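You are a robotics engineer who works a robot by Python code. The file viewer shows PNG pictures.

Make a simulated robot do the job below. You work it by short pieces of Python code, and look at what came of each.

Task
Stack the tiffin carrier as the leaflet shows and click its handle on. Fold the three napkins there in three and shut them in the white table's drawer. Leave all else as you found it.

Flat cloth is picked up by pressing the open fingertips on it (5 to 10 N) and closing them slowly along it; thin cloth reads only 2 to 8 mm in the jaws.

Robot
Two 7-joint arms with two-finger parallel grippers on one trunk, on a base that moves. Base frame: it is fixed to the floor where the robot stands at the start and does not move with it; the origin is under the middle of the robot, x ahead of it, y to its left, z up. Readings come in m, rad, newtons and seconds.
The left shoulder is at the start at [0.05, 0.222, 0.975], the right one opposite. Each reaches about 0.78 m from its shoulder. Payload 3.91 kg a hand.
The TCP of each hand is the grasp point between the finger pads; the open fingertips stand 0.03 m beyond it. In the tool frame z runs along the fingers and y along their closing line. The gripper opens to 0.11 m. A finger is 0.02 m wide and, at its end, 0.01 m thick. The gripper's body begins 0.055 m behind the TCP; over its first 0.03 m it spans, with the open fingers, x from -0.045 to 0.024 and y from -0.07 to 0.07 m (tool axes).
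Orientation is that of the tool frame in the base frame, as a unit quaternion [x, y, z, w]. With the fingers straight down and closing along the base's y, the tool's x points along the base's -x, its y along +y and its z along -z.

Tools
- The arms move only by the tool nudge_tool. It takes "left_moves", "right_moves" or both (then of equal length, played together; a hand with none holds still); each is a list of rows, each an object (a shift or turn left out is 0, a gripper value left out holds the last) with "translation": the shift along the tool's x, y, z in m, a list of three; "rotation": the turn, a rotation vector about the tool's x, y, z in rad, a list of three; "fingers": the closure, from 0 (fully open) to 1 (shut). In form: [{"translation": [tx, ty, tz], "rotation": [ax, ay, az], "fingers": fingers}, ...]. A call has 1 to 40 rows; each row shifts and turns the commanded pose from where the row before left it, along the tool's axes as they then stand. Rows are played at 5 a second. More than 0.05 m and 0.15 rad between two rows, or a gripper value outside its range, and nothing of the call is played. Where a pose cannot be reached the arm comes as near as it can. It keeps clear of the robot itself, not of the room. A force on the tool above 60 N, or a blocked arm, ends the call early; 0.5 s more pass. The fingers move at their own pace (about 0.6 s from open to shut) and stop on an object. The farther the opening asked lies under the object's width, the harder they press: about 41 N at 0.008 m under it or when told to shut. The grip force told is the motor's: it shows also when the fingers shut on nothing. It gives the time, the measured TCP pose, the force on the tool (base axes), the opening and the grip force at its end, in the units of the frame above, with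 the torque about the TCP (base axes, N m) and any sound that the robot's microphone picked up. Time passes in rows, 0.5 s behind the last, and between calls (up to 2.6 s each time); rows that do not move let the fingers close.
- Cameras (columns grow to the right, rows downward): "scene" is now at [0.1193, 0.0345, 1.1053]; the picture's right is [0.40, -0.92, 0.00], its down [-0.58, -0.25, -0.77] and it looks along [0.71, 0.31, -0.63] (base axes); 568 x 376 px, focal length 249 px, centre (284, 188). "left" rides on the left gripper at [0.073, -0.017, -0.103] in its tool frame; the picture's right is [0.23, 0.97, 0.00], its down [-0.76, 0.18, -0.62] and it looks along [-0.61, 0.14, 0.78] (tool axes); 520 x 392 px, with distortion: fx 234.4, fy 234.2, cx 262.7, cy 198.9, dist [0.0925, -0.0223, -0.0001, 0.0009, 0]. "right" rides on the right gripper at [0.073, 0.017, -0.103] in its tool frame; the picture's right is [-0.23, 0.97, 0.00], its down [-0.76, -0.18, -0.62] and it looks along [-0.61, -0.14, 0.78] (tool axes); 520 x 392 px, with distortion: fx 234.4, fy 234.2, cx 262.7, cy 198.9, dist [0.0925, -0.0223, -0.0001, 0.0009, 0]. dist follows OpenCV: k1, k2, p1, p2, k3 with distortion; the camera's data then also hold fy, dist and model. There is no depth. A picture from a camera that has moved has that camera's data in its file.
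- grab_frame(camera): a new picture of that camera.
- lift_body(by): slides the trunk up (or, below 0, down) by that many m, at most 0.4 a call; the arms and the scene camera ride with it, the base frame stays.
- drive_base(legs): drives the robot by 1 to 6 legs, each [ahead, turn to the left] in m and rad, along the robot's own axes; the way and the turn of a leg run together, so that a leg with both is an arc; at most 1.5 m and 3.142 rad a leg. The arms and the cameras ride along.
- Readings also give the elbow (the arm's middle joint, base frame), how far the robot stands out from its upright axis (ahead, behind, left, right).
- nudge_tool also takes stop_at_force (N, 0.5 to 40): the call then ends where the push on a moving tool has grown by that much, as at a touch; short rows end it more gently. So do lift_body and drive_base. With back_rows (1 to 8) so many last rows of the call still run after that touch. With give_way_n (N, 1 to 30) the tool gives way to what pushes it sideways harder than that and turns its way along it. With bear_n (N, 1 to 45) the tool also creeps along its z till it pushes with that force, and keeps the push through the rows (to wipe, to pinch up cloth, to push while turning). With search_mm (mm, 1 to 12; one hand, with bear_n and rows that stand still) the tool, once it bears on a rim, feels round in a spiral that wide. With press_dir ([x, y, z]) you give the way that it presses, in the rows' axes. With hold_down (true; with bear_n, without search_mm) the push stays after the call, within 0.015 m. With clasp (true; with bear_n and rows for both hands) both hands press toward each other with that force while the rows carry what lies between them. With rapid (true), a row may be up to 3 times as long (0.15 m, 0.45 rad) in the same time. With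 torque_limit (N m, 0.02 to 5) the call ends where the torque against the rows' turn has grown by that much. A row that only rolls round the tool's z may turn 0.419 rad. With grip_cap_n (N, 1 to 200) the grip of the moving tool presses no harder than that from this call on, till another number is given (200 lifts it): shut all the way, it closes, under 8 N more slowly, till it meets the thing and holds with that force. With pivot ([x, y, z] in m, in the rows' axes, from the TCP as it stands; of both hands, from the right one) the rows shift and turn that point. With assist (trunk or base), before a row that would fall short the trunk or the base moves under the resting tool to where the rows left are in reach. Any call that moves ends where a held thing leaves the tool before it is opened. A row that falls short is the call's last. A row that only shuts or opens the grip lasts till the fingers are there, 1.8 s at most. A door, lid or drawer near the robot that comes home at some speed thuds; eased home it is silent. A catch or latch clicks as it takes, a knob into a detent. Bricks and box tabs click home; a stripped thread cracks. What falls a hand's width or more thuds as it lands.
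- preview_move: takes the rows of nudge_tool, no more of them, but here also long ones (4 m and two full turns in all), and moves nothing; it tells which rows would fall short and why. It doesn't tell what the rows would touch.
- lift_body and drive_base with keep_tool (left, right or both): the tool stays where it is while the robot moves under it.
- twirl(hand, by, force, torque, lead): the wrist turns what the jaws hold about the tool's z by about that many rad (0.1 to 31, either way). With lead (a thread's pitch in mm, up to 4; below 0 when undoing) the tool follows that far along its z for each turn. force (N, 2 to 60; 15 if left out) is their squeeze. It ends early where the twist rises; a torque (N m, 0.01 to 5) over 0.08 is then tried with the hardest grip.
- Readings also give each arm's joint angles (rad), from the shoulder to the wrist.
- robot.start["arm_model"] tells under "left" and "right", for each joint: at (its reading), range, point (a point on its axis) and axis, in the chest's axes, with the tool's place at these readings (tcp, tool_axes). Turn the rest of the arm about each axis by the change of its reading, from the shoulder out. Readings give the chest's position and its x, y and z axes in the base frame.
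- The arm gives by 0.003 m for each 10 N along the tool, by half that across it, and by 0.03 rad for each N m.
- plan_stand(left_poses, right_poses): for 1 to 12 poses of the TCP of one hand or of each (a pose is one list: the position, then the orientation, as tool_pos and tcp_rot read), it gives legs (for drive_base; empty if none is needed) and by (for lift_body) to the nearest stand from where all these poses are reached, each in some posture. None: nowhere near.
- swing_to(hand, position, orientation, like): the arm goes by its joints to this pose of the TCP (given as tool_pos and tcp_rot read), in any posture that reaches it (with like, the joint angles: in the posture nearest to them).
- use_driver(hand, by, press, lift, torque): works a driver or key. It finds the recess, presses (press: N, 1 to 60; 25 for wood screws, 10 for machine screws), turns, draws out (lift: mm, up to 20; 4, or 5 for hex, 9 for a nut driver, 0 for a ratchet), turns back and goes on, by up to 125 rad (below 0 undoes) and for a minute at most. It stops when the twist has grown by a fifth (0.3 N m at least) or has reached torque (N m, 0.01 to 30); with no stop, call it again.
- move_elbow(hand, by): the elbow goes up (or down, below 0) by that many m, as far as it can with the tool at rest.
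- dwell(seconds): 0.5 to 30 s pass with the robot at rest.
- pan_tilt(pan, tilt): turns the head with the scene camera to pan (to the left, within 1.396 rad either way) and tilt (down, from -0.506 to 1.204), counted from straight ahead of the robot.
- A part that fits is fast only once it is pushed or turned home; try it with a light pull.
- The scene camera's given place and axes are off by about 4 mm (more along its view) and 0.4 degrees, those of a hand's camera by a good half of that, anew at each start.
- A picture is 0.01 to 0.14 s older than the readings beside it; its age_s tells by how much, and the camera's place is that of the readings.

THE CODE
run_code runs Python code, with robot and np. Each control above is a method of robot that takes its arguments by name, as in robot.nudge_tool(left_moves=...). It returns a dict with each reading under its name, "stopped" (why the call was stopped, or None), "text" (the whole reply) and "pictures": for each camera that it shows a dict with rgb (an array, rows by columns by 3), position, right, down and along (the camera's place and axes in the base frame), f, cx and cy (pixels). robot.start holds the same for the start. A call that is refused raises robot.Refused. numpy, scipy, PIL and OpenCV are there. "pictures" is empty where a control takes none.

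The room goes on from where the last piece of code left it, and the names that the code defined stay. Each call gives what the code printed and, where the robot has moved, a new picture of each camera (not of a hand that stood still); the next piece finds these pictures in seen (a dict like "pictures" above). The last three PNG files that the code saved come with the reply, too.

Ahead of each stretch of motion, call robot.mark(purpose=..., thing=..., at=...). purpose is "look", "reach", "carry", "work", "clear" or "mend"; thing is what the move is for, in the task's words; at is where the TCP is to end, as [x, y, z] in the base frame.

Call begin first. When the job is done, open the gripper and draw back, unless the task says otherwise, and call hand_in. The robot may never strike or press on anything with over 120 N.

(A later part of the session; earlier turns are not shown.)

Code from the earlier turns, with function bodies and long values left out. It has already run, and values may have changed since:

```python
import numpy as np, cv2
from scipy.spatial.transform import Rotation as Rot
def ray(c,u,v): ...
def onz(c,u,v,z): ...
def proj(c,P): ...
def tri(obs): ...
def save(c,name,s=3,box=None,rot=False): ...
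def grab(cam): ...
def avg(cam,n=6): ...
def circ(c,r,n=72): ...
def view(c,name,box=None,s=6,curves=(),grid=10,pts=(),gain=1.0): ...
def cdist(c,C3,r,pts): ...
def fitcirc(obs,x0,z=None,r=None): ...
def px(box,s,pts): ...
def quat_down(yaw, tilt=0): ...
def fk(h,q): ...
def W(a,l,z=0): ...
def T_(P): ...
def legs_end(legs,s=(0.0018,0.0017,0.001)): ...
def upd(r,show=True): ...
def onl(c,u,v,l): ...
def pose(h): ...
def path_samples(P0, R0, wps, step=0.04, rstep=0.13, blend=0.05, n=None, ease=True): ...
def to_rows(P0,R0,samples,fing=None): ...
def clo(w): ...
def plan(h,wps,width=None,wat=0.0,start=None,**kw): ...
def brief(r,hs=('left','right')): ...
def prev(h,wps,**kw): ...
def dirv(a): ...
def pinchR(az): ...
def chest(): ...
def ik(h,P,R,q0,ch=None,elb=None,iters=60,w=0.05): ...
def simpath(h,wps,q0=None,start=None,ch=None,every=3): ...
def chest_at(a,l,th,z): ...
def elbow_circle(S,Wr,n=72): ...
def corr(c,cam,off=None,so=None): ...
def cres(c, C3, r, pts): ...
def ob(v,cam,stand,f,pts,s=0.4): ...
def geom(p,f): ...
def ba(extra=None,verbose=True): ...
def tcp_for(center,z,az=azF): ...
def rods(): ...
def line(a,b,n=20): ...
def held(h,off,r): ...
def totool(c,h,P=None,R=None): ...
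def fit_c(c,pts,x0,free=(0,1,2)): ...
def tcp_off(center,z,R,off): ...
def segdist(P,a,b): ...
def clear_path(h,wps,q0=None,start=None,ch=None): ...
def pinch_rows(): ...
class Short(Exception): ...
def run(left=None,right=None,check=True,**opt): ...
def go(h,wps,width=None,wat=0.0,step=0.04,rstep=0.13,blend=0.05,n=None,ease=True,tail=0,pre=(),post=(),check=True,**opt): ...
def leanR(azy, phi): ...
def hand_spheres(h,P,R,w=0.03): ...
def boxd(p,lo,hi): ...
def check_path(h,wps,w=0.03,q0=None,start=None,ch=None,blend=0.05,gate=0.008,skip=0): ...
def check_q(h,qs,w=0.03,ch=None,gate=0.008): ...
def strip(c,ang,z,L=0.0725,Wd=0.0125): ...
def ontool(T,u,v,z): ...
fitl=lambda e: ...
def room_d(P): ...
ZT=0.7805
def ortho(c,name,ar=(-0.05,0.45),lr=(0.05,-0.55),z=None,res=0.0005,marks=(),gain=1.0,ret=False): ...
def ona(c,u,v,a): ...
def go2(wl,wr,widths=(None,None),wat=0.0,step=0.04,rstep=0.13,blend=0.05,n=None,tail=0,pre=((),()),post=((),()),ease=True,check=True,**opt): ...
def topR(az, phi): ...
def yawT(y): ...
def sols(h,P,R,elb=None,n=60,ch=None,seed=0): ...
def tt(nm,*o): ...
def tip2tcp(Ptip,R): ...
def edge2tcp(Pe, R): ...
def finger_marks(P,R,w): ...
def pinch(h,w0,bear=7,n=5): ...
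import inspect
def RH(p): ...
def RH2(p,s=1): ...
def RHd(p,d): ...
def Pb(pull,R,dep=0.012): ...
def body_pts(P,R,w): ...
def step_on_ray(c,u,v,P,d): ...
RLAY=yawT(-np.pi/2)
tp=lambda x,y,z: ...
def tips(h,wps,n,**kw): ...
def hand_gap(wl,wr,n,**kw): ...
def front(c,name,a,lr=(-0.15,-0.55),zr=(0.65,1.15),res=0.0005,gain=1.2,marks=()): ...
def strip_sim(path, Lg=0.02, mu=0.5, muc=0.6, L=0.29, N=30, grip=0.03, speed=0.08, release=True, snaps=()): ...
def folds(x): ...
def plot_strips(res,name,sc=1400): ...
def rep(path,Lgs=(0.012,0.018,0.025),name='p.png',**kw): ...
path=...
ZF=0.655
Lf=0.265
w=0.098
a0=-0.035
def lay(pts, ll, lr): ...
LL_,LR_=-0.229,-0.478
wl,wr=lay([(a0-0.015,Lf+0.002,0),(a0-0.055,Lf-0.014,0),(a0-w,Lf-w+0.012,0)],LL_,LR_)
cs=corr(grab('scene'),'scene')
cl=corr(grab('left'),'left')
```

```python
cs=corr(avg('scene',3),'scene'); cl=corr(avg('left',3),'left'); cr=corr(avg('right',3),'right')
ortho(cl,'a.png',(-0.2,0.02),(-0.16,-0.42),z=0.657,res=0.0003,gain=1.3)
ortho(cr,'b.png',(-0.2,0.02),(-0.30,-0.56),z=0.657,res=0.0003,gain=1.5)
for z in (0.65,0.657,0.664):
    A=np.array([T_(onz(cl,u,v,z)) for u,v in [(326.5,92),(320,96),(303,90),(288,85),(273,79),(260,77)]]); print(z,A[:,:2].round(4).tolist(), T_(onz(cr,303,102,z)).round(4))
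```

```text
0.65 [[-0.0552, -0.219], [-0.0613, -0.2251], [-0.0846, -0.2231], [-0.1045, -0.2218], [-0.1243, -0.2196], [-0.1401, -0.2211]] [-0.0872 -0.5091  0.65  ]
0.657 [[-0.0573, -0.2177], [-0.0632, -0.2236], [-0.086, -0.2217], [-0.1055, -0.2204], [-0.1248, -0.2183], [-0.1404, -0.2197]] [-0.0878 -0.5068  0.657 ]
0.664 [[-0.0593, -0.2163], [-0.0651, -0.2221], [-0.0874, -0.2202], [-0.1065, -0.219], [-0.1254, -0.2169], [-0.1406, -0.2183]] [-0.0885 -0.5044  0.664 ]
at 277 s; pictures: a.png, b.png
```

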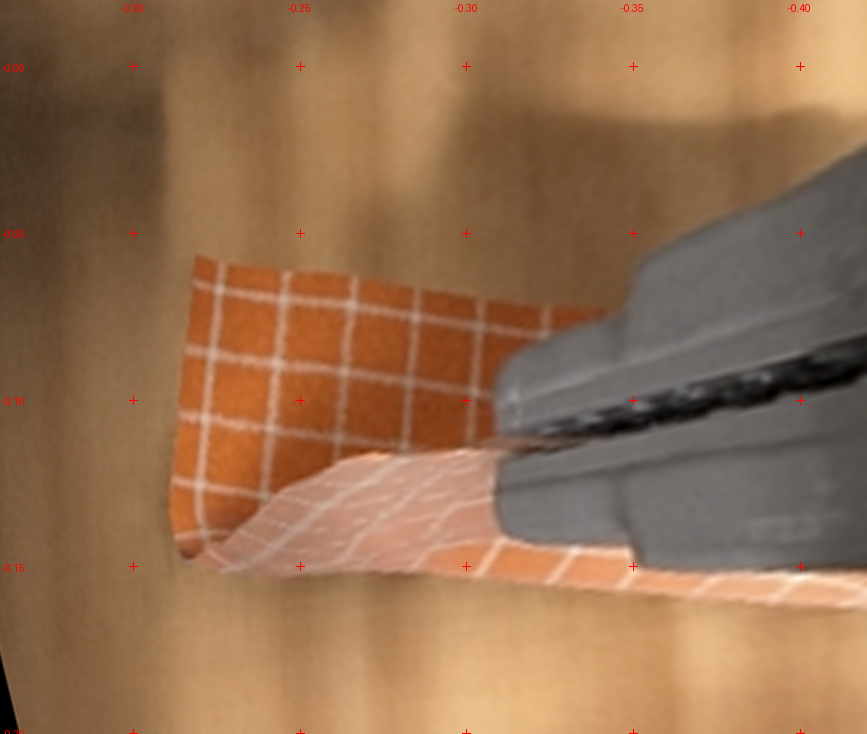

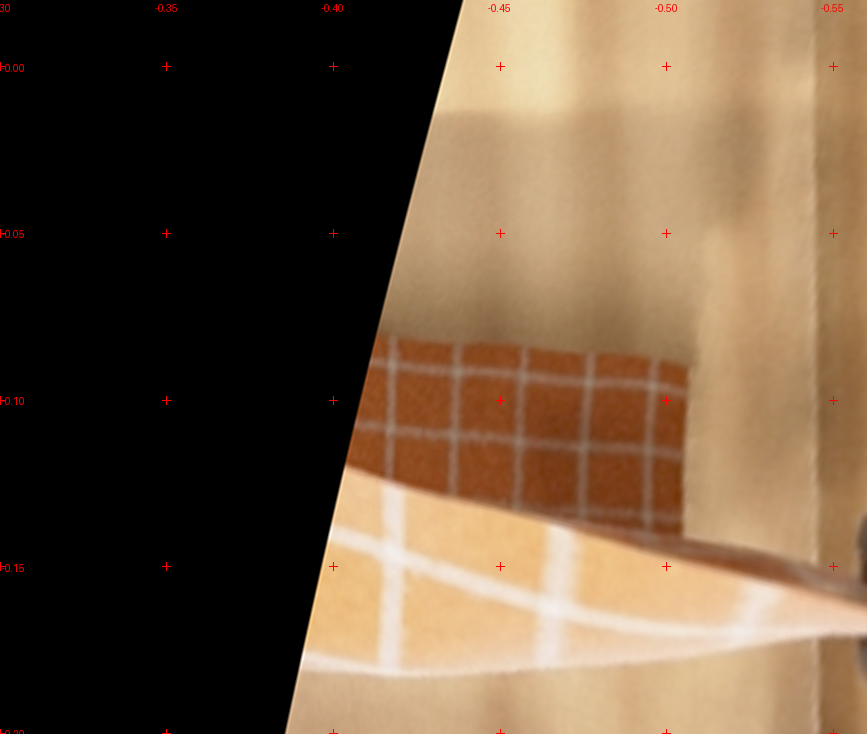

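```python
def layf(pts,O,ang,sl,sr):  # frame on the hem: O its left corner (a,l); ang = yaw of the strip; v toward the back
    u=np.array([np.sin(ang),-np.cos(ang)]); v=np.array([np.cos(ang),np.sin(ang)]); out=[]
    for s_ in (sl,sr):
        o=[]
        for a,z,t in pts:
            R=Rot.from_euler('z',ang)*RH(np.pi/2-t); p=np.array(O)+s_*u+a*v; o.append((tip2tcp(W(p[0],p[1],ZF+z),R),R))
        out.append(o)
    return out
w=0.0967; Lf=0.264; O=(-0.057,-0.2177); ang=-0.106; sl,sr=0.019,0.268
wl,wr=layf([(-0.04,Lf-w-0.02,0),(0.005,Lf-2*w+0.012,0)],O,ang,sl,sr)
print([T_(p).round(3) for p,_ in wl+wr])
robot.mark(purpose='work',thing='orange napkin',at=wr[-1][0].round(3).tolist())
r=go2(wl,wr,step=0.016,blend=0.02,tail=1)
cs=corr(avg('scene',2),'scene'); cl=corr(avg('left',2),'left'); cr=corr(avg('right',2),'right')
view(cs,'s.png',(220,130,440,300),s=4.5,grid=10,gain=1.2)
ortho(cl,'a.png',(-0.22,0.0),(-0.16,-0.42),z=0.662,res=0.0003,gain=1.3)
ortho(cr,'b.png',(-0.22,0.0),(-0.30,-0.56),z=0.662,res=0.0003,gain=1.5)
```

```text
[array([-0.099, -0.232,  0.832]), array([-0.054, -0.237,  0.768]), array([-0.125, -0.48 ,  0.832]), array([-0.08 , -0.485,  0.768])]
t 279.6 stopped: None
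  left pos [0.4366 0.2629 0.7675] T [-0.054 -0.236  0.768] z-axis [ 0.002 -0.001 -1.   ] yaw -1.408 F [-2.0, 0.3, 2.2] M [-0.02, -0.21, -0.1] w 0.002 g 41.3 
     elbowT [-0.186 -0.033  1.116] q [1.484, 0.155, -2.152, 1.244, 1.688, -0.979, -0.595]
  right pos [0.4774 0.0171 0.7675] T [-0.079 -0.484  0.768] z-axis [-0.002  0.007 -1.   ] yaw -1.414 F [-1.3, -1.0, 0.1] M [0.27, -0.16, 0.13] w 0.002 g 41.0 
     elbowT [-0.227 -0.665  1.128] q [1.518, 0.614, -2.171, 1.552, -1.604, 0.935, -0.501]
  >> left joints allow a turn about the tool's z of: [2.269, -3.665] | right joints allow a turn about the tool's z of: [3.491, -2.443] | stops so far: 1
at 280 s; pictures: scene, right, left, s.png, a.png, b.png
```

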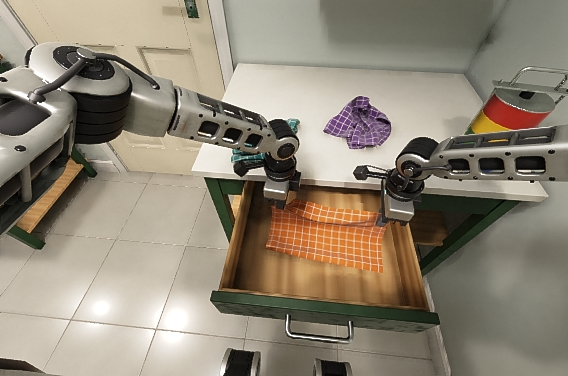

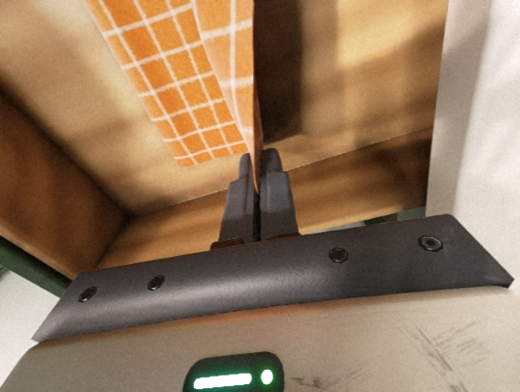

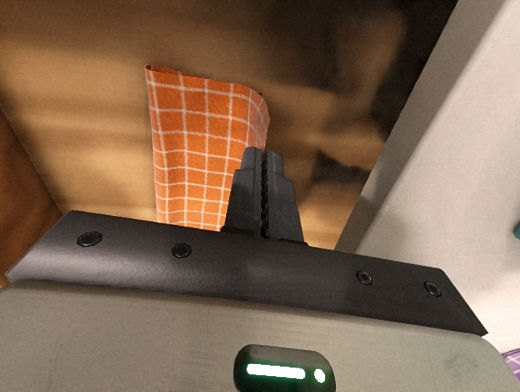

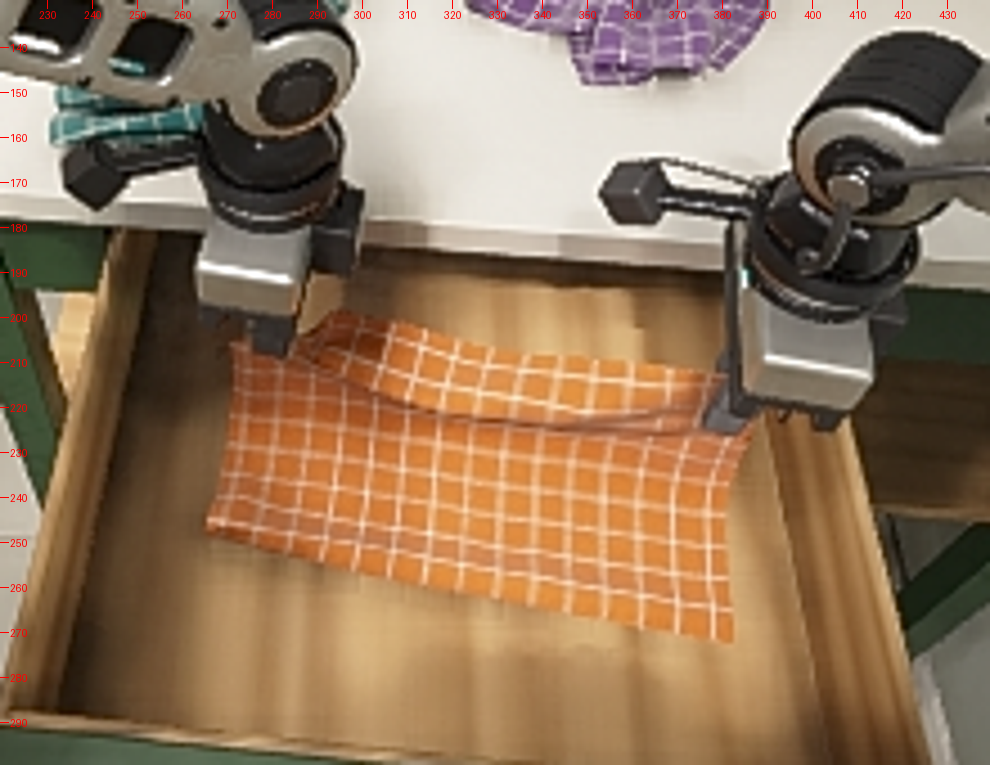

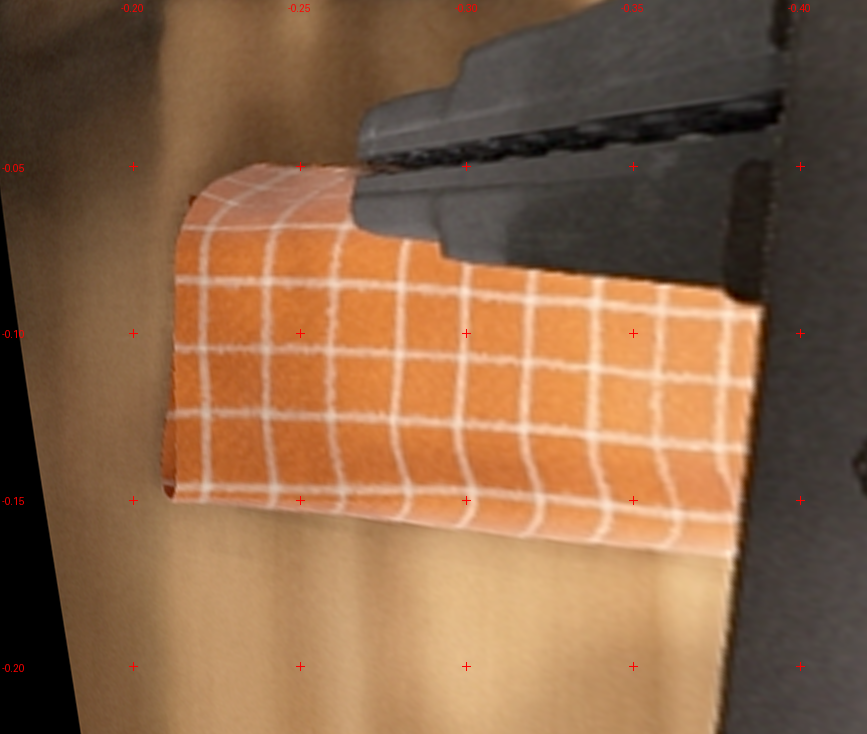

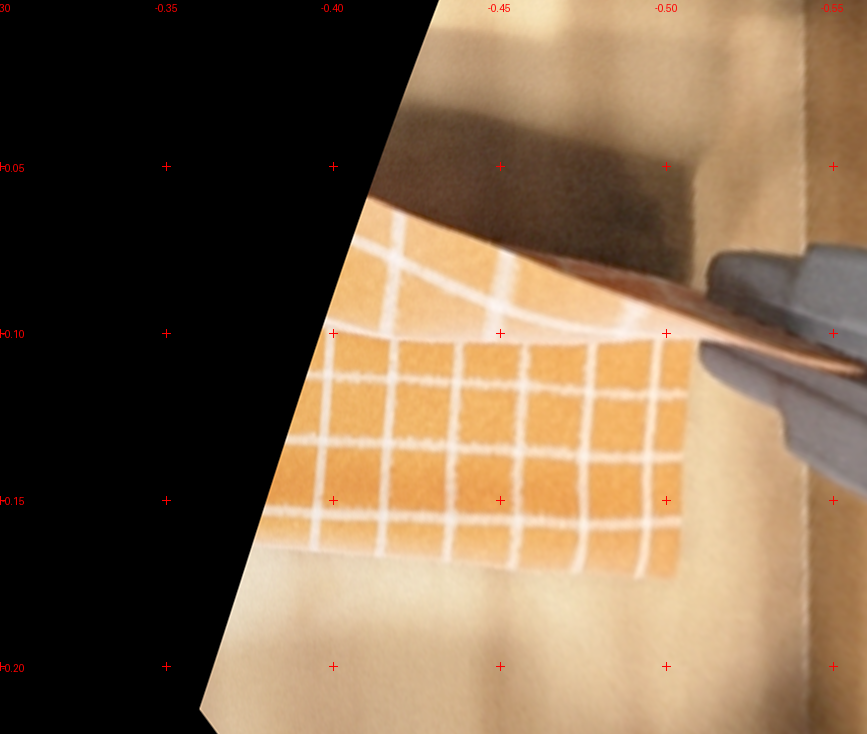

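```python
wl,wr=layf([(-0.033,0.055,0.25),(-0.067,0.021,0.55)],O,-0.098,sl,sr)
print([T_(p).round(3) for p,_ in wl+wr])
check_path('right',wr,w=0.003,blend=0.02)
robot.mark(purpose='work',thing='orange napkin',at=wr[-1][0].round(3).tolist())
r=go2(wl,wr,step=0.014,rstep=0.08,blend=0.02,tail=1)
cs=corr(avg('scene',2),'scene'); cl=corr(avg('left',2),'left'); cr=corr(avg('right',2),'right')
view(cs,'s.png',(220,150,440,310),s=4.5,grid=10,gain=1.2)
ortho(cl,'a.png',(-0.22,0.0),(-0.16,-0.42),z=0.665,res=0.0003,gain=1.3)
ortho(cr,'b.png',(-0.22,0.0),(-0.30,-0.56),z=0.665,res=0.0003,gain=1.3)
```

```text
[array([-0.099, -0.233,  0.739]), array([-0.141, -0.229,  0.702]), array([-0.123, -0.48 ,  0.739]), array([-0.166, -0.476,  0.702])]
{'rail_any': (0.092, 'elbow', 2)} n 7 ikerr 0.0375 q [ 1.39  0.51 -2.55  1.95 -2.84  1.05  0.8 ] elbow [-0.221 -0.643  1.088]
Traceback (most recent call last):
  File "code122", line 5, in <module>
    r=go2(wl,wr,step=0.014,rstep=0.08,blend=0.02,tail=1)
  File "code71", line 7, in go2
    return run(left=rows[0],right=rows[1],check=check,**opt)
  File "code35", line 9, in run
    if 'every row is in reach' not in p['text']: raise Short('PREVIEW: '+p['text'])
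                                                 ^^^^^^^^^^^^^^^^^^^^^^^^^^^^^^^^^^
Short: PREVIEW: right hand would fall short: row 9 (row 9: joint 3, 5 at its end (1 is at the shoulder); short by 0.007 m and 0.035 rad; another posture of the arm reaches the last pose; with assist the robot looks for a place from which the rows are in reach)
at 280 s; pictures: scene
```

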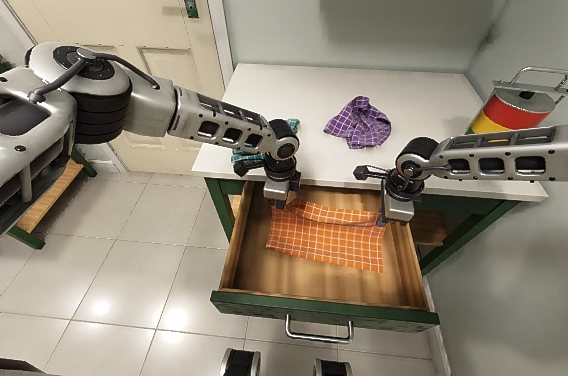

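```python
for t in (0.48,0.44,0.40):
    wl,wr=layf([(-0.035,0.055,0.22),(-0.069,0.02,t)],O,-0.098,sl,sr)
    n=9
    p=robot.preview_move(left_moves=plan('left',wl,n=n,blend=0.02),right_moves=plan('right',wr,n=n,blend=0.02))['text']; print(t,p[:120])
    if 'every row is in reach' in p: break
r=go2(wl,wr,n=9,blend=0.02,tail=1)
cs=corr(avg('scene',2),'scene'); cl=corr(avg('left',2),'left'); cr=corr(avg('right',2),'right')
view(cs,'s.png',(220,150,440,310),s=4.5,grid=10,gain=1.2)
ortho(cl,'a.png',(-0.22,0.0),(-0.16,-0.42),z=0.665,res=0.0003,gain=1.3)
ortho(cr,'b.png',(-0.22,0.0),(-0.30,-0.56),z=0.665,res=0.0003,gain=1.3)
```

```text
0.48 every row is in reach
t 282.0 stopped: None
  left pos [0.3507 0.2468 0.7022] T [-0.141 -0.229  0.702] z-axis [ 0.456  0.073 -0.887] yaw -1.402 F [0.1, 1.0, 1.0] M [-0.2, -0.08, -0.16] w 0.002 g 41.3 
     elbowT [-0.21   0.007  1.047] q [1.241, 0.293, -2.215, 1.737, 0.478, -1.049, 0.367]
  right pos [0.3908 0.0013 0.7018] T [-0.167 -0.477  0.702] z-axis [ 0.457  0.073 -0.886] yaw -1.409 F [-0.8, -0.5, -1.0] M [0.08, 0.11, 0.28] w 0.002 g 40.9 
     elbowT [-0.27  -0.693  1.049] q [1.159, 0.73, -2.178, 1.944, -2.862, 1.073, 0.396]
  >> left joints allow a turn about the tool's z of: [3.665, -4.014] | right joints allow a turn about the tool's z of: [2.618, -3.665] | stops so far: 1
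at 282 s; pictures: scene, right, left, s.png, a.png, b.png
```

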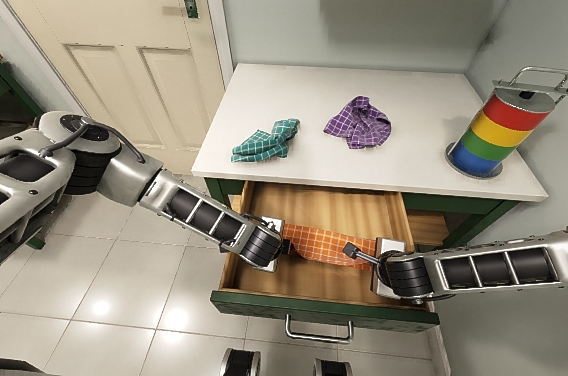

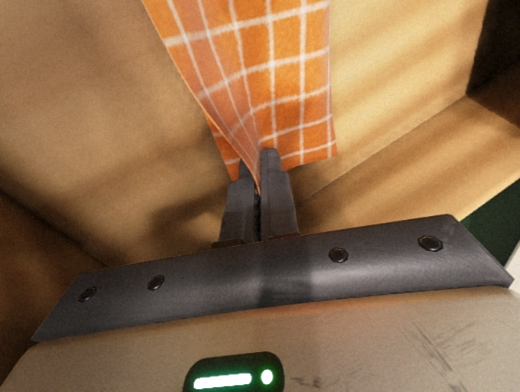

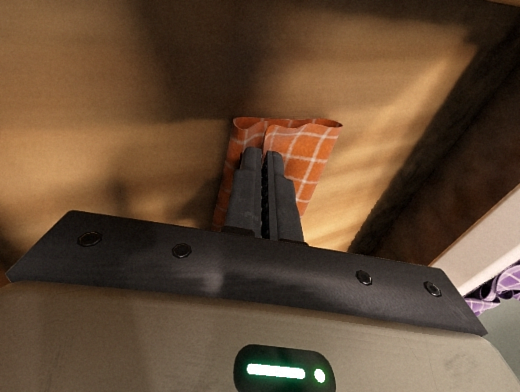

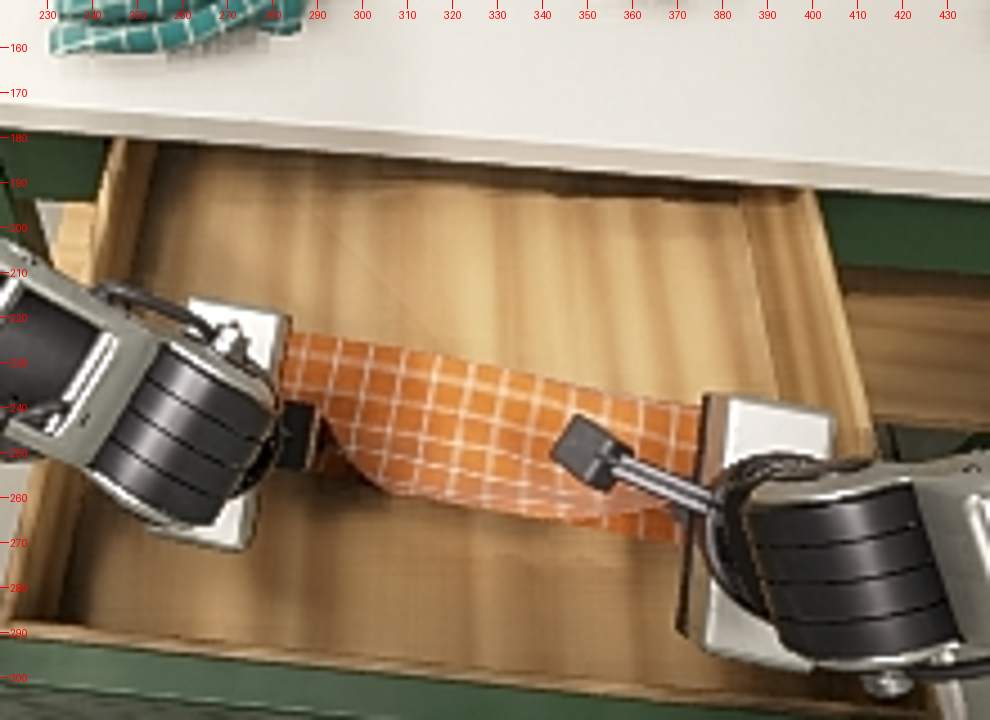

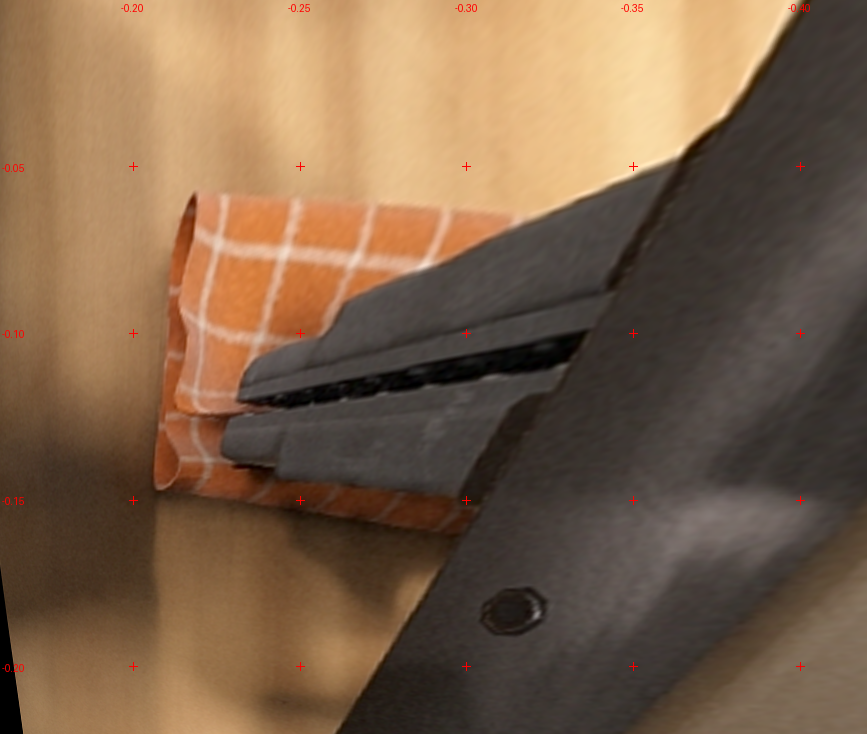

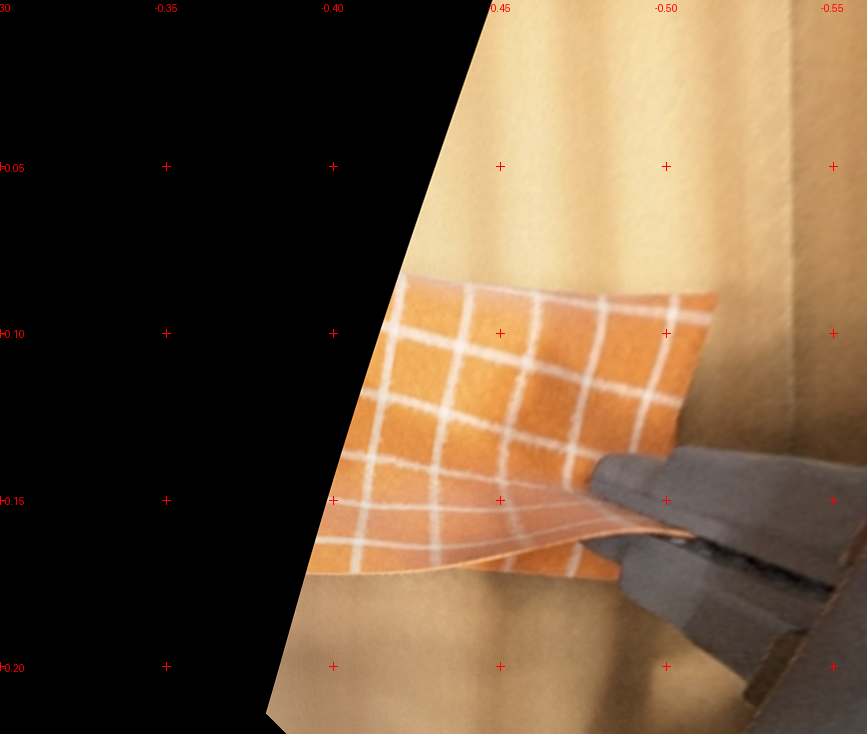

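```python
def drawer_gap(wps_,h,start=None,blend=0.01,w=0.03,front=-0.27):
    sm,_,_=path_samples(*(start or pose(h)),wps_,step=0.005,rstep=0.05,blend=blend); best=(9,)
    boxes={'front':((front-0.03,-0.56,0.63),(front,-0.12,0.753)),'lw':((front,-0.14,0.63),(0.1,-0.128,0.739)),'rw':((front,-0.554,0.63),(0.1,-0.542,0.739)),'top':((0.005,-0.92,0.755),(0.6,0.005,0.7805))}
    s=1 if h=='right' else -1
    L=[(x,y,z) for x in (-0.045,-0.01,0.024) for y in np.linspace(-0.07,0.07,9) for z in (-0.055,-0.07,-0.085)]+[(x,sg*(w/2+0.018),z) for x in (-0.01,0.01) for sg in (-1,1) for z in (-0.04,-0.02,0.0)]
    L=np.array(L); rad=np.zeros(len(L)); L=np.vstack([L,[(0.085,0.02*s,-0.118)]]); rad=np.r_[rad,0.03]
    for i,(p,r_) in enumerate(sm):
        X=np.array([T_(x) for x in p+r_.apply(L)])
        for k,(lo,hi) in boxes.items():
            d=np.linalg.norm(np.maximum(np.maximum(np.array(lo)-X,X-np.array(hi)),0),axis=1)-rad
            if d.min()<best[0]: best=(round(float(d.min()),4),k,i,len(sm))
    return best
wl,wr=layf([(-0.08,0.029,0.3),(-0.101,0.044,0.15),(-0.10,0.13,0.1)],O,-0.098,sl,sr)
print(drawer_gap(wl,'left'),drawer_gap(wr,'right'))
assert min(drawer_gap(wl,'left')[0],drawer_gap(wr,'right')[0])>0.006
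robot.mark(purpose='clear',thing='orange napkin',at=wr[-1][0].round(3).tolist())
op=[{'fingers':clo(0.02)},{}]
r=go2(wl,wr,step=0.015,rstep=0.1,blend=0.012,pre=(op,op),tail=1)
cs=corr(avg('scene',2),'scene'); cl=corr(avg('left',2),'left'); cr=corr(avg('right',2),'right')
view(cs,'s.png',(220,150,440,310),s=4.5,grid=10,gain=1.2)
ortho(cl,'a.png',(-0.22,0.0),(-0.16,-0.42),z=0.665,res=0.0003,gain=1.3)
ortho(cr,'b.png',(-0.22,0.0),(-0.30,-0.56),z=0.665,res=0.0003,gain=1.3)
```

```text
(0.0238, 'front', 0, 27) (0.0, 'front', 0, 27)
Traceback (most recent call last):
  File "code124", line 15, in <module>
    assert min(drawer_gap(wl,'left')[0],drawer_gap(wr,'right')[0])>0.006
           ^^^^^^^^^^^^^^^^^^^^^^^^^^^^^^^^^^^^^^^^^^^^^^^^^^^^^^^^^^^^^
AssertionError
at 282 s; pictures: none, as the robot has not moved
```

```python
src=inspect.getsource(drawer_gap).replace("'front':((front-0.03,-0.56,0.63),(front,-0.12,0.753))","'front':((front-0.03,-0.56,0.63),(front-0.008,-0.12,0.753)),'fw':((front-0.01,-0.56,0.63),(front,-0.12,0.739))")
exec(src)
wl,wr=layf([(-0.072,0.027,0.33),(-0.087,0.036,0.17),(-0.101,0.05,0.08),(-0.10,0.13,0.05)],O,-0.098,sl,sr)
print(drawer_gap(wl,'left'),drawer_gap(wr,'right'),drawer_gap(wr[1:],'right',start=wr[0]))
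assert drawer_gap(wr[1:],'right',start=wr[0])[0]>0.008
robot.mark(purpose='clear',thing='orange napkin',at=wr[-1][0].round(3).tolist())
op=[{'fingers':clo(0.02)},{}]
r=go2(wl,wr,step=0.015,rstep=0.1,blend=0.01,pre=(op,op),tail=1)
cs=corr(avg('scene',2),'scene'); cl=corr(avg('left',2),'left'); cr=corr(avg('right',2),'right')
view(cs,'s.png',(220,150,440,310),s=4.5,grid=10,gain=1.2)
ortho(cl,'a.png',(-0.22,0.0),(-0.16,-0.42),z=0.665,res=0.0003,gain=1.3)
ortho(cr,'b.png',(-0.22,0.0),(-0.30,-0.56),z=0.665,res=0.0003,gain=1.3)
```

```text
(0.0268, 'fw', 0, 27) (0.0057, 'fw', 0, 27) (0.0171, 'fw', 0, 24)
t 285.5 stopped: None
  left pos [0.3318 0.2447 0.8151] T [-0.16  -0.226  0.815] z-axis [ 0.049  0.011 -0.999] yaw -1.405 F [-0.2, -0.3, -1.4] M [-0.05, -0.09, -0.03] w 0.0199 g 0.1 
     elbowT [-0.197  0.029  1.139] q [1.559, 0.37, -2.065, 1.869, 1.342, -1.098, -0.101]
  right pos [ 0.3739 -0.0012  0.8152] T [-0.184 -0.475  0.815] z-axis [ 0.051  0.004 -0.999] yaw -1.398 F [-0.6, -0.9, -1.4] M [0.17, -0.01, 0.01] w 0.0199 g 0.0 
     elbowT [-0.267 -0.717  1.142] q [1.574, 0.836, -2.133, 2.112, -1.937, 1.094, -0.099]
  >> left joints allow a turn about the tool's z of: [2.793, -3.665] | right joints allow a turn about the tool's z of: [3.142, -2.967] | stops so far: 1
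at 286 s; pictures: scene, right, left, s.png, a.png, b.png
```

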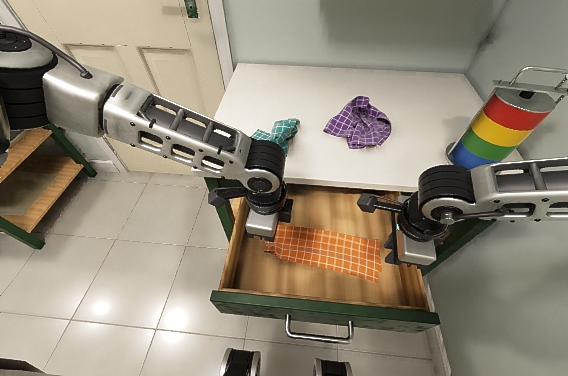

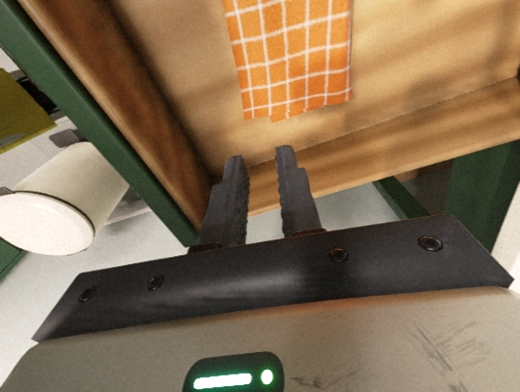

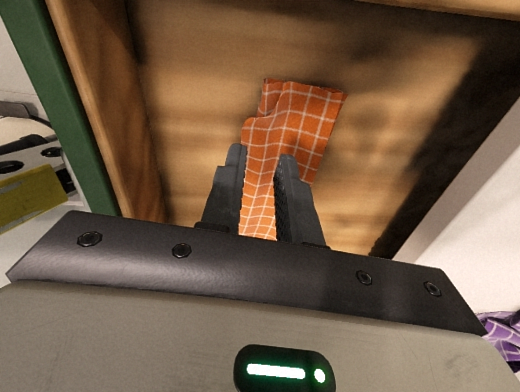

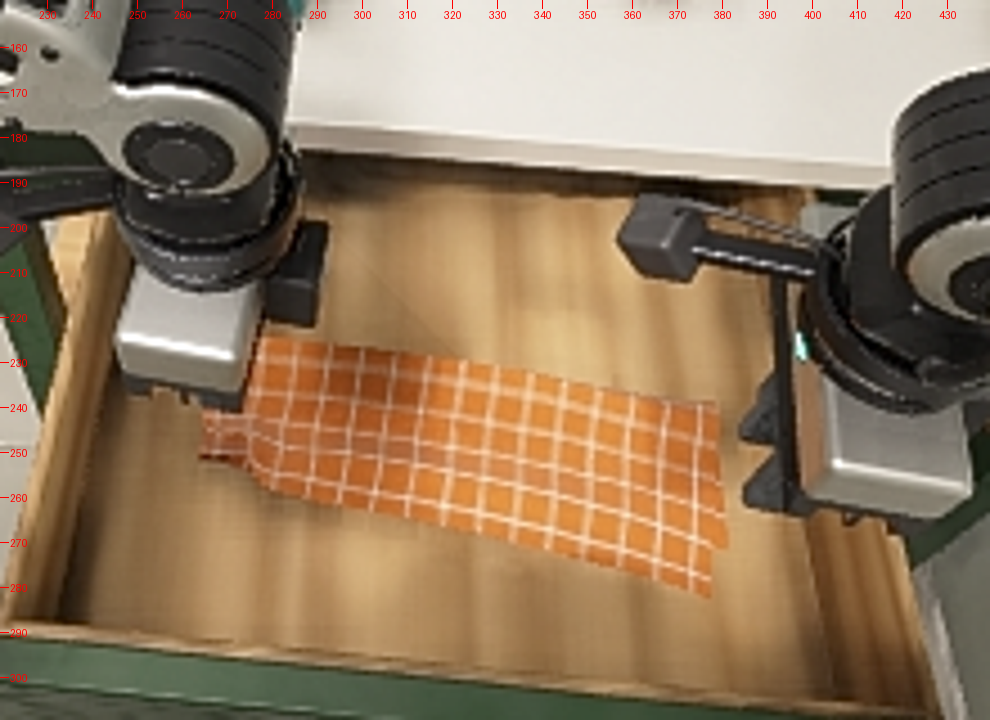

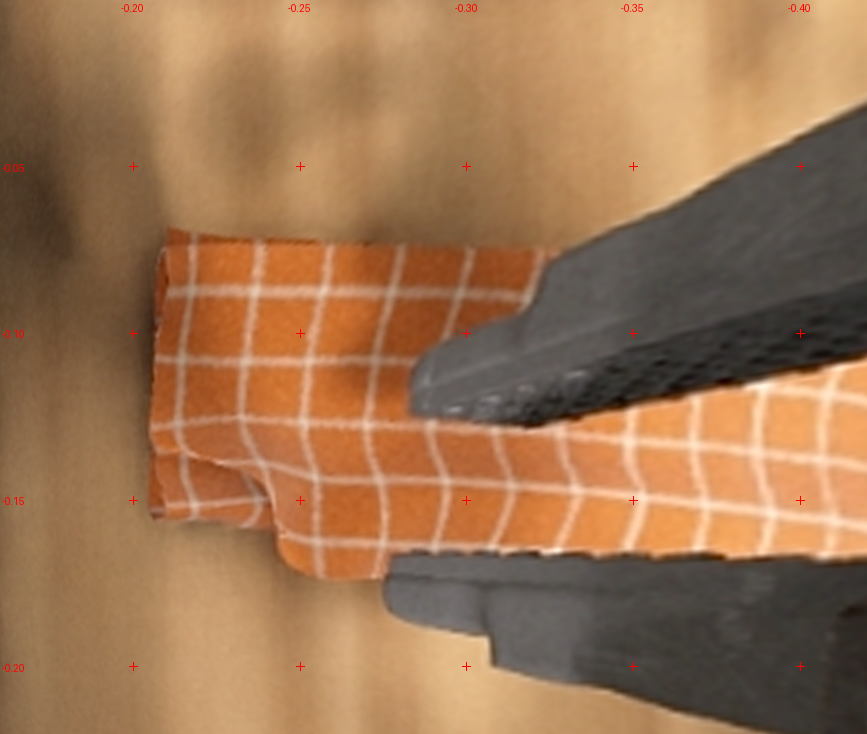

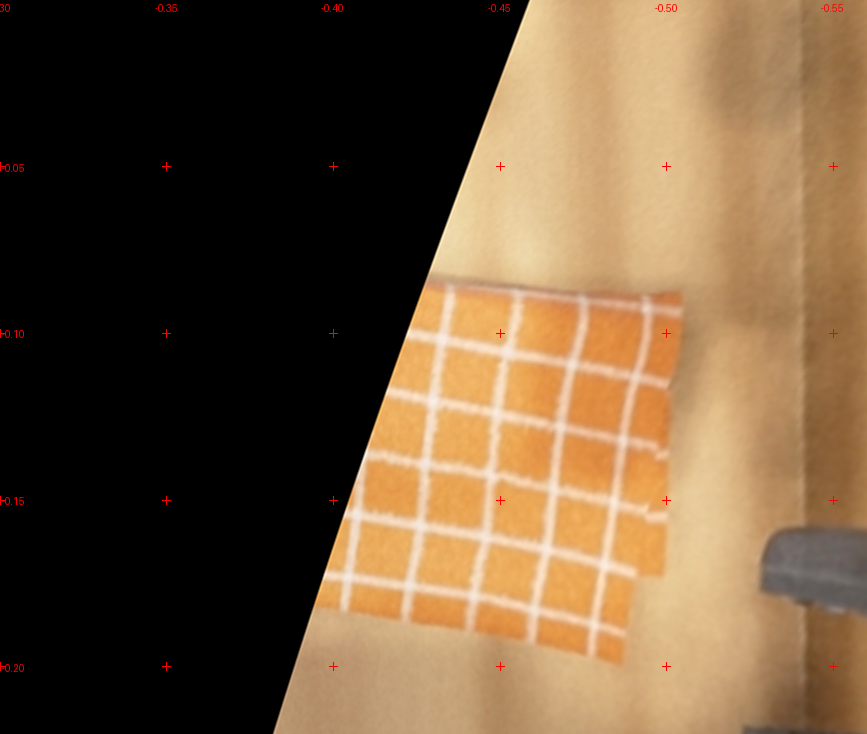

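```python
cs=corr(avg('scene',8),'scene'); cl=corr(avg('left',8),'left')
view(cl,'l.png',(230,65,320,150),s=11,grid=10,gain=1.5)
view(cs,'s.png',(255,225,305,270),s=18,grid=10,gain=1.4)
```

```text
at 286 s; pictures: l.png, s.png
```

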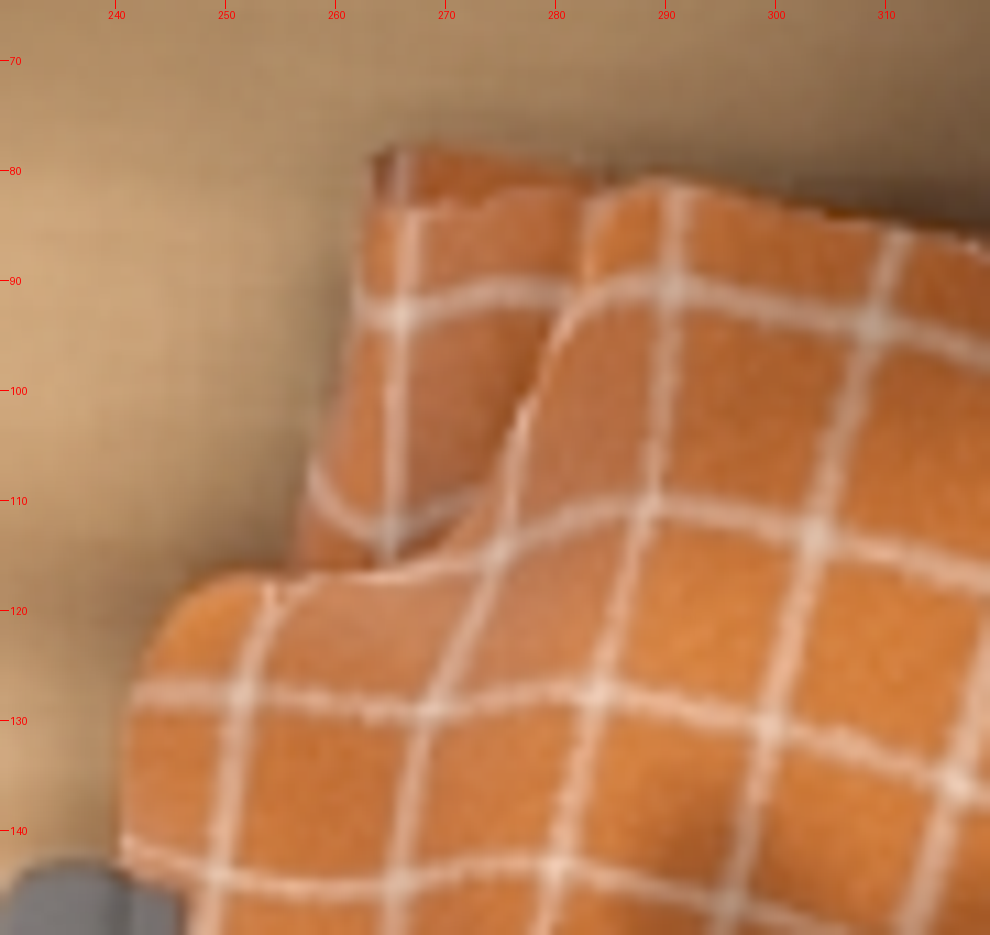

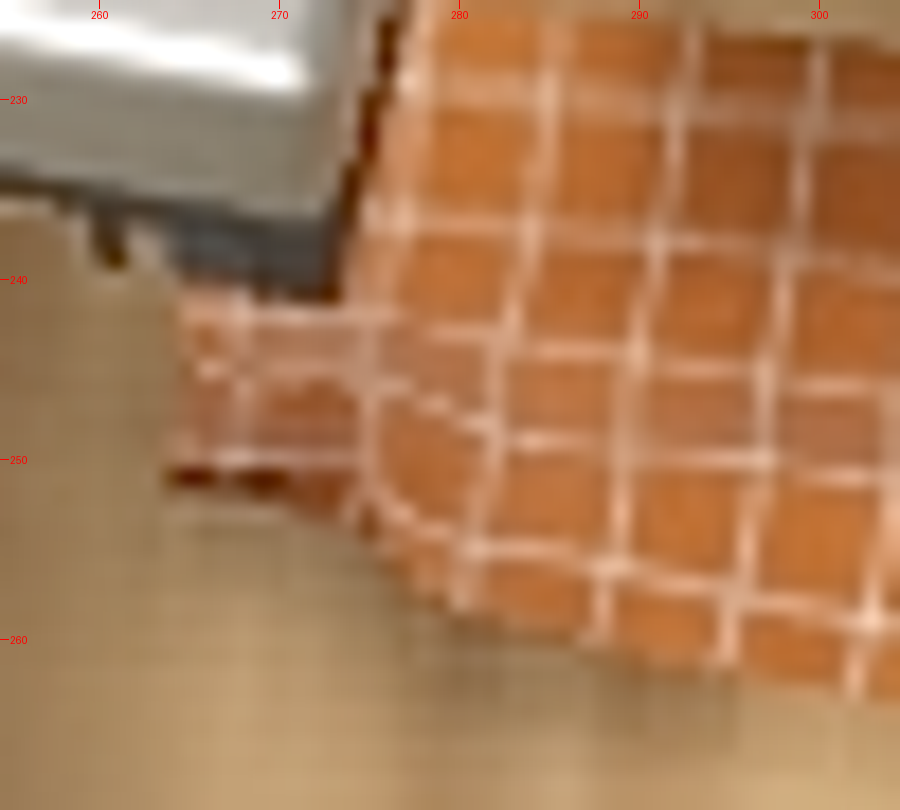

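```python
for nm,l_,s_ in [('g(2,2)',(274.5,114.5),(275,245.7)),('g(3,2)',(268.5,129),(282,248)),('g(3,1)',(251.5,127.5),(281,255)),('g(4,1)',(249,144),(288.5,256)),('g(4,2)',(265,145),(289,249.5)),('g(3,3)',(283.5,127.5),(282.5,243.7)),('g(2,3)',(288.5,110.5),(275.5,242.3)),('g(1,3)',(290.5,90.5),(268,242)),('edge3',(241.5,127.5),(280,258.5)),('edge4',(240.5,141.5),(288,260.3)),('g(3,4)',(299.5,130.5),(284,237.3)),('g(3,5)',(316.5,136),(285,229.7)),('L2',(266,93),(267.5,250)),('fold end',(263.5,78.5),(264,251))]:
    tt(nm,(cl,*l_),(cs,*s_))
```

```text
g(2,2) [-0.1414 -0.2328  0.6812] [[0.3, 0.3], [-0.1, 0.1]]
g(3,2) [-0.1441 -0.2505  0.6764] [[0.6, 0.7], [-0.2, 0.3]]
g(3,1) [-0.1627 -0.2503  0.6772] [[0.3, 0.3], [-0.1, 0.1]]
g(4,1) [-0.1636 -0.269   0.6775] [[0.3, 0.3], [-0.1, 0.2]]
g(4,2) [-0.1457 -0.2688  0.6762] [[0.2, 0.2], [-0.1, 0.1]]
g(3,3) [-0.1271 -0.2505  0.6669] [[0.2, 0.2], [-0.1, 0.1]]
g(2,3) [-0.1253 -0.2319  0.6674] [[0.2, 0.3], [-0.1, 0.1]]
g(1,3) [-0.1276 -0.2124  0.6694] [[0.4, 0.5], [-0.1, 0.2]]
edge3 [-0.1735 -0.2493  0.6818] [[0.1, 0.1], [-0.0, 0.0]]
edge4 [-0.1732 -0.2687  0.6739] [[0.3, 0.3], [-0.1, 0.1]]
g(3,4) [-0.1082 -0.2525  0.6659] [[0.3, 0.2], [-0.1, 0.1]]
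g(3,5) [-0.0901 -0.2533  0.6745] [[0.3, 0.2], [-0.1, 0.2]]
L2 [-0.1524 -0.2152  0.6764] [[0.1, 0.1], [-0.0, 0.0]]
fold end [-0.1551 -0.2053  0.672 ] [[1.0, 1.5], [-0.5, 0.4]]
at 286 s; pictures: none, as the robot has not moved
```

```python
RLW=topR(np.pi/2,-1.85)
wl=[(W(-0.15,-0.19,0.88),topR(np.pi/2,-0.7)),(W(-0.13,-0.15,0.95),RLW)]
simpath('left',wl,every=4)
print(drawer_gap(wl,'left',blend=0.05))
RP=topR(0.05,0.6)
wr=[(W(-0.10,-0.47,0.90),topR(0.8,0.3)),(W(0.075,-0.46,0.885),RP)]
simpath('right',wr,every=4); check_path('right',wr,w=0.04)
print(drawer_gap(wr,'right',blend=0.05))
n=max(len(plan('left',wl)),len(plan('right',wr)))
print(n,robot.preview_move(left_moves=plan('left',wl,n=n),right_moves=plan('right',wr,n=n))['text'])
cs=corr(avg('scene',6),'scene')
view(cs,'s.png',(310,85,405,160),s=10,grid=10,gain=1.4)
```

```text
[-0.159 -0.224  0.82 ] elb [-0.201  0.041  1.139] [ 1.56  0.42 -2.05  1.89  1.35 -1.06 -0.13] 0.0
[-0.154 -0.204  0.855] elb [-0.251  0.127  1.134] [ 1.53  0.75 -1.96  1.99  1.52 -0.79 -0.42] 0.0
[-0.148 -0.186  0.887] elb [-0.307  0.176  1.109] [ 1.35  0.99 -1.78  1.96  2.   -0.64 -0.99] 0.0
[-0.141 -0.172  0.911] elb [-0.344  0.189  1.069] [ 1.02  1.07 -1.47  1.84  2.57 -0.73 -1.63] 0.0
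[-0.134 -0.159  0.935] elb [-0.37   0.176  1.012] [ 0.62  0.99 -1.05  1.67  2.84 -0.99 -1.91] 0.0
[-0.13 -0.15  0.95] elb [-0.387  0.147  0.962] [ 0.39  0.83 -0.74  1.57  2.84 -1.18 -1.9 ] 0.0
(0.0883, 'lw', 39, 40)
[-0.178 -0.474  0.821] elb [-0.269 -0.719  1.144] [ 1.58  0.85 -2.12  2.11 -1.92  1.09 -0.08] 0.0
[-0.134 -0.472  0.865] elb [-0.286 -0.735  1.155] [ 1.63  0.93 -2.01  2.06 -1.79  1.04  0.1 ] 0.0
[-0.081 -0.469  0.897] elb [-0.287 -0.735  1.16 ] [ 1.65  0.93 -1.93  1.96 -1.77  0.98  0.37] 0.0
[ 0.002 -0.464  0.891] elb [-0.255 -0.704  1.149] [ 1.59  0.78 -1.89  1.74 -1.97  0.9   0.76] 0.0
[ 0.075 -0.46   0.885] elb [-0.224 -0.661  1.132] [ 1.51  0.61 -1.85  1.46 -2.14  0.9   1.09] 0.0
{'rail': (0.047, 'elbow', 6), 'rail_any': (0.035, 'elbow', 6)} n 18 ikerr 0.0 q [ 1.51  0.61 -1.85  1.46 -2.14  0.9   1.09] elbow [-0.224 -0.661  1.132]
(0.0879, 'front', 0, 61)
16 every row is in reach
at 286 s; pictures: scene, s.png
```

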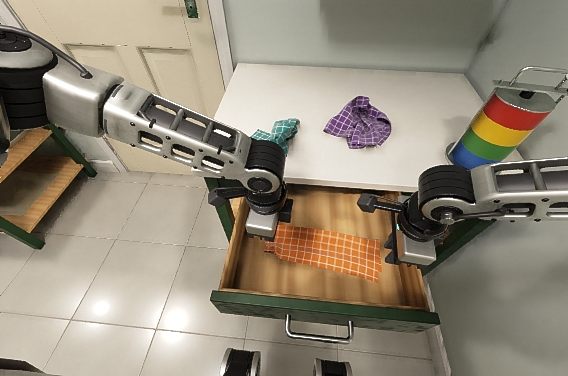

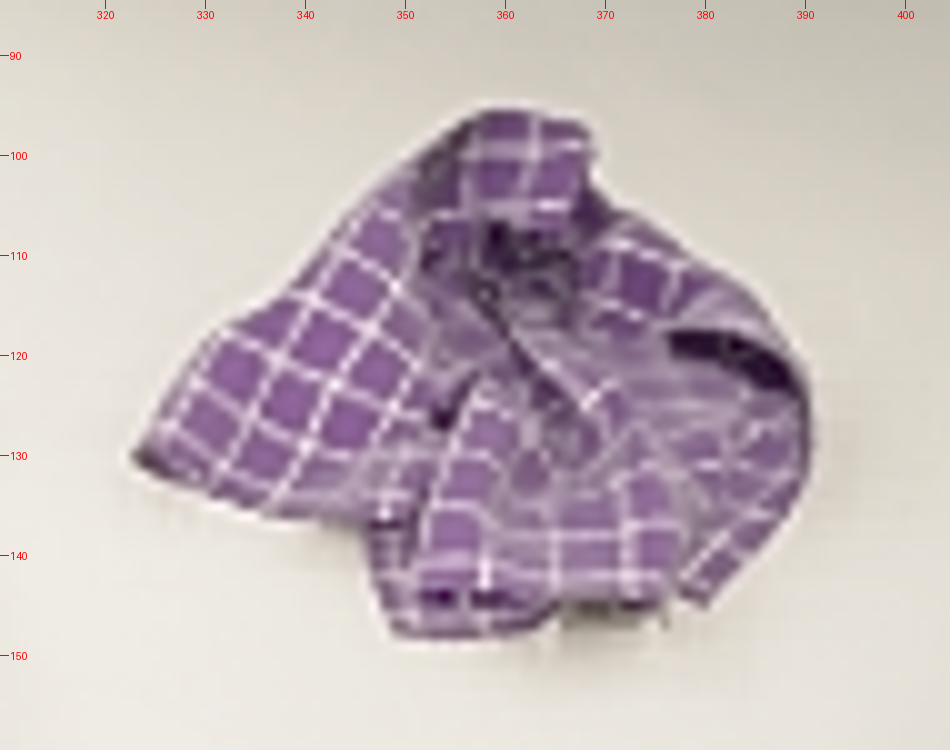

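```python
wr=[(W(-0.09,-0.46,0.885),topR(0.8,0.3)),(W(0.075,-0.465,0.875),RP)]
check_path('right',wr,w=0.04)
robot.mark(purpose='reach',thing='purple napkin',at=W(0.13,-0.48,0.81).round(3).tolist())
r=go('right',wr,width=0.035,step=0.04)
cs=corr(avg('scene',4),'scene'); cr=corr(avg('right',5),'right')
view(cr,'r.png',(130,0,400,190),s=4,grid=10,gain=1.4)
ortho(cr,'o.png',(0.08,0.34),(-0.31,-0.59),z=ZT+0.003,res=0.0003,gain=1.4)
```

```text
{'rail': (0.056, 'elbow', 6), 'rail_any': (0.043, 'elbow', 5)} n 17 ikerr 0.0 q [ 1.49  0.61 -1.85  1.45 -2.16  0.88  1.09] elbow [-0.226 -0.663  1.125]
t 288.6 stopped: None
  right pos [0.622  0.0758 0.8744] T [ 0.076 -0.465  0.874] z-axis [ 0.537  0.176 -0.825] yaw -2.828 F [-2.1, -1.6, 0.0] M [0.38, -0.16, 0.16] w 0.0347 g 0.1 
     elbowT [-0.225 -0.662  1.127] q [1.492, 0.609, -1.857, 1.445, -2.154, 0.871, 1.091]
  >> right joints allow a turn about the tool's z of: [2.618, -4.363] | stops so far: 1
at 289 s; pictures: scene, right, r.png, o.png
```

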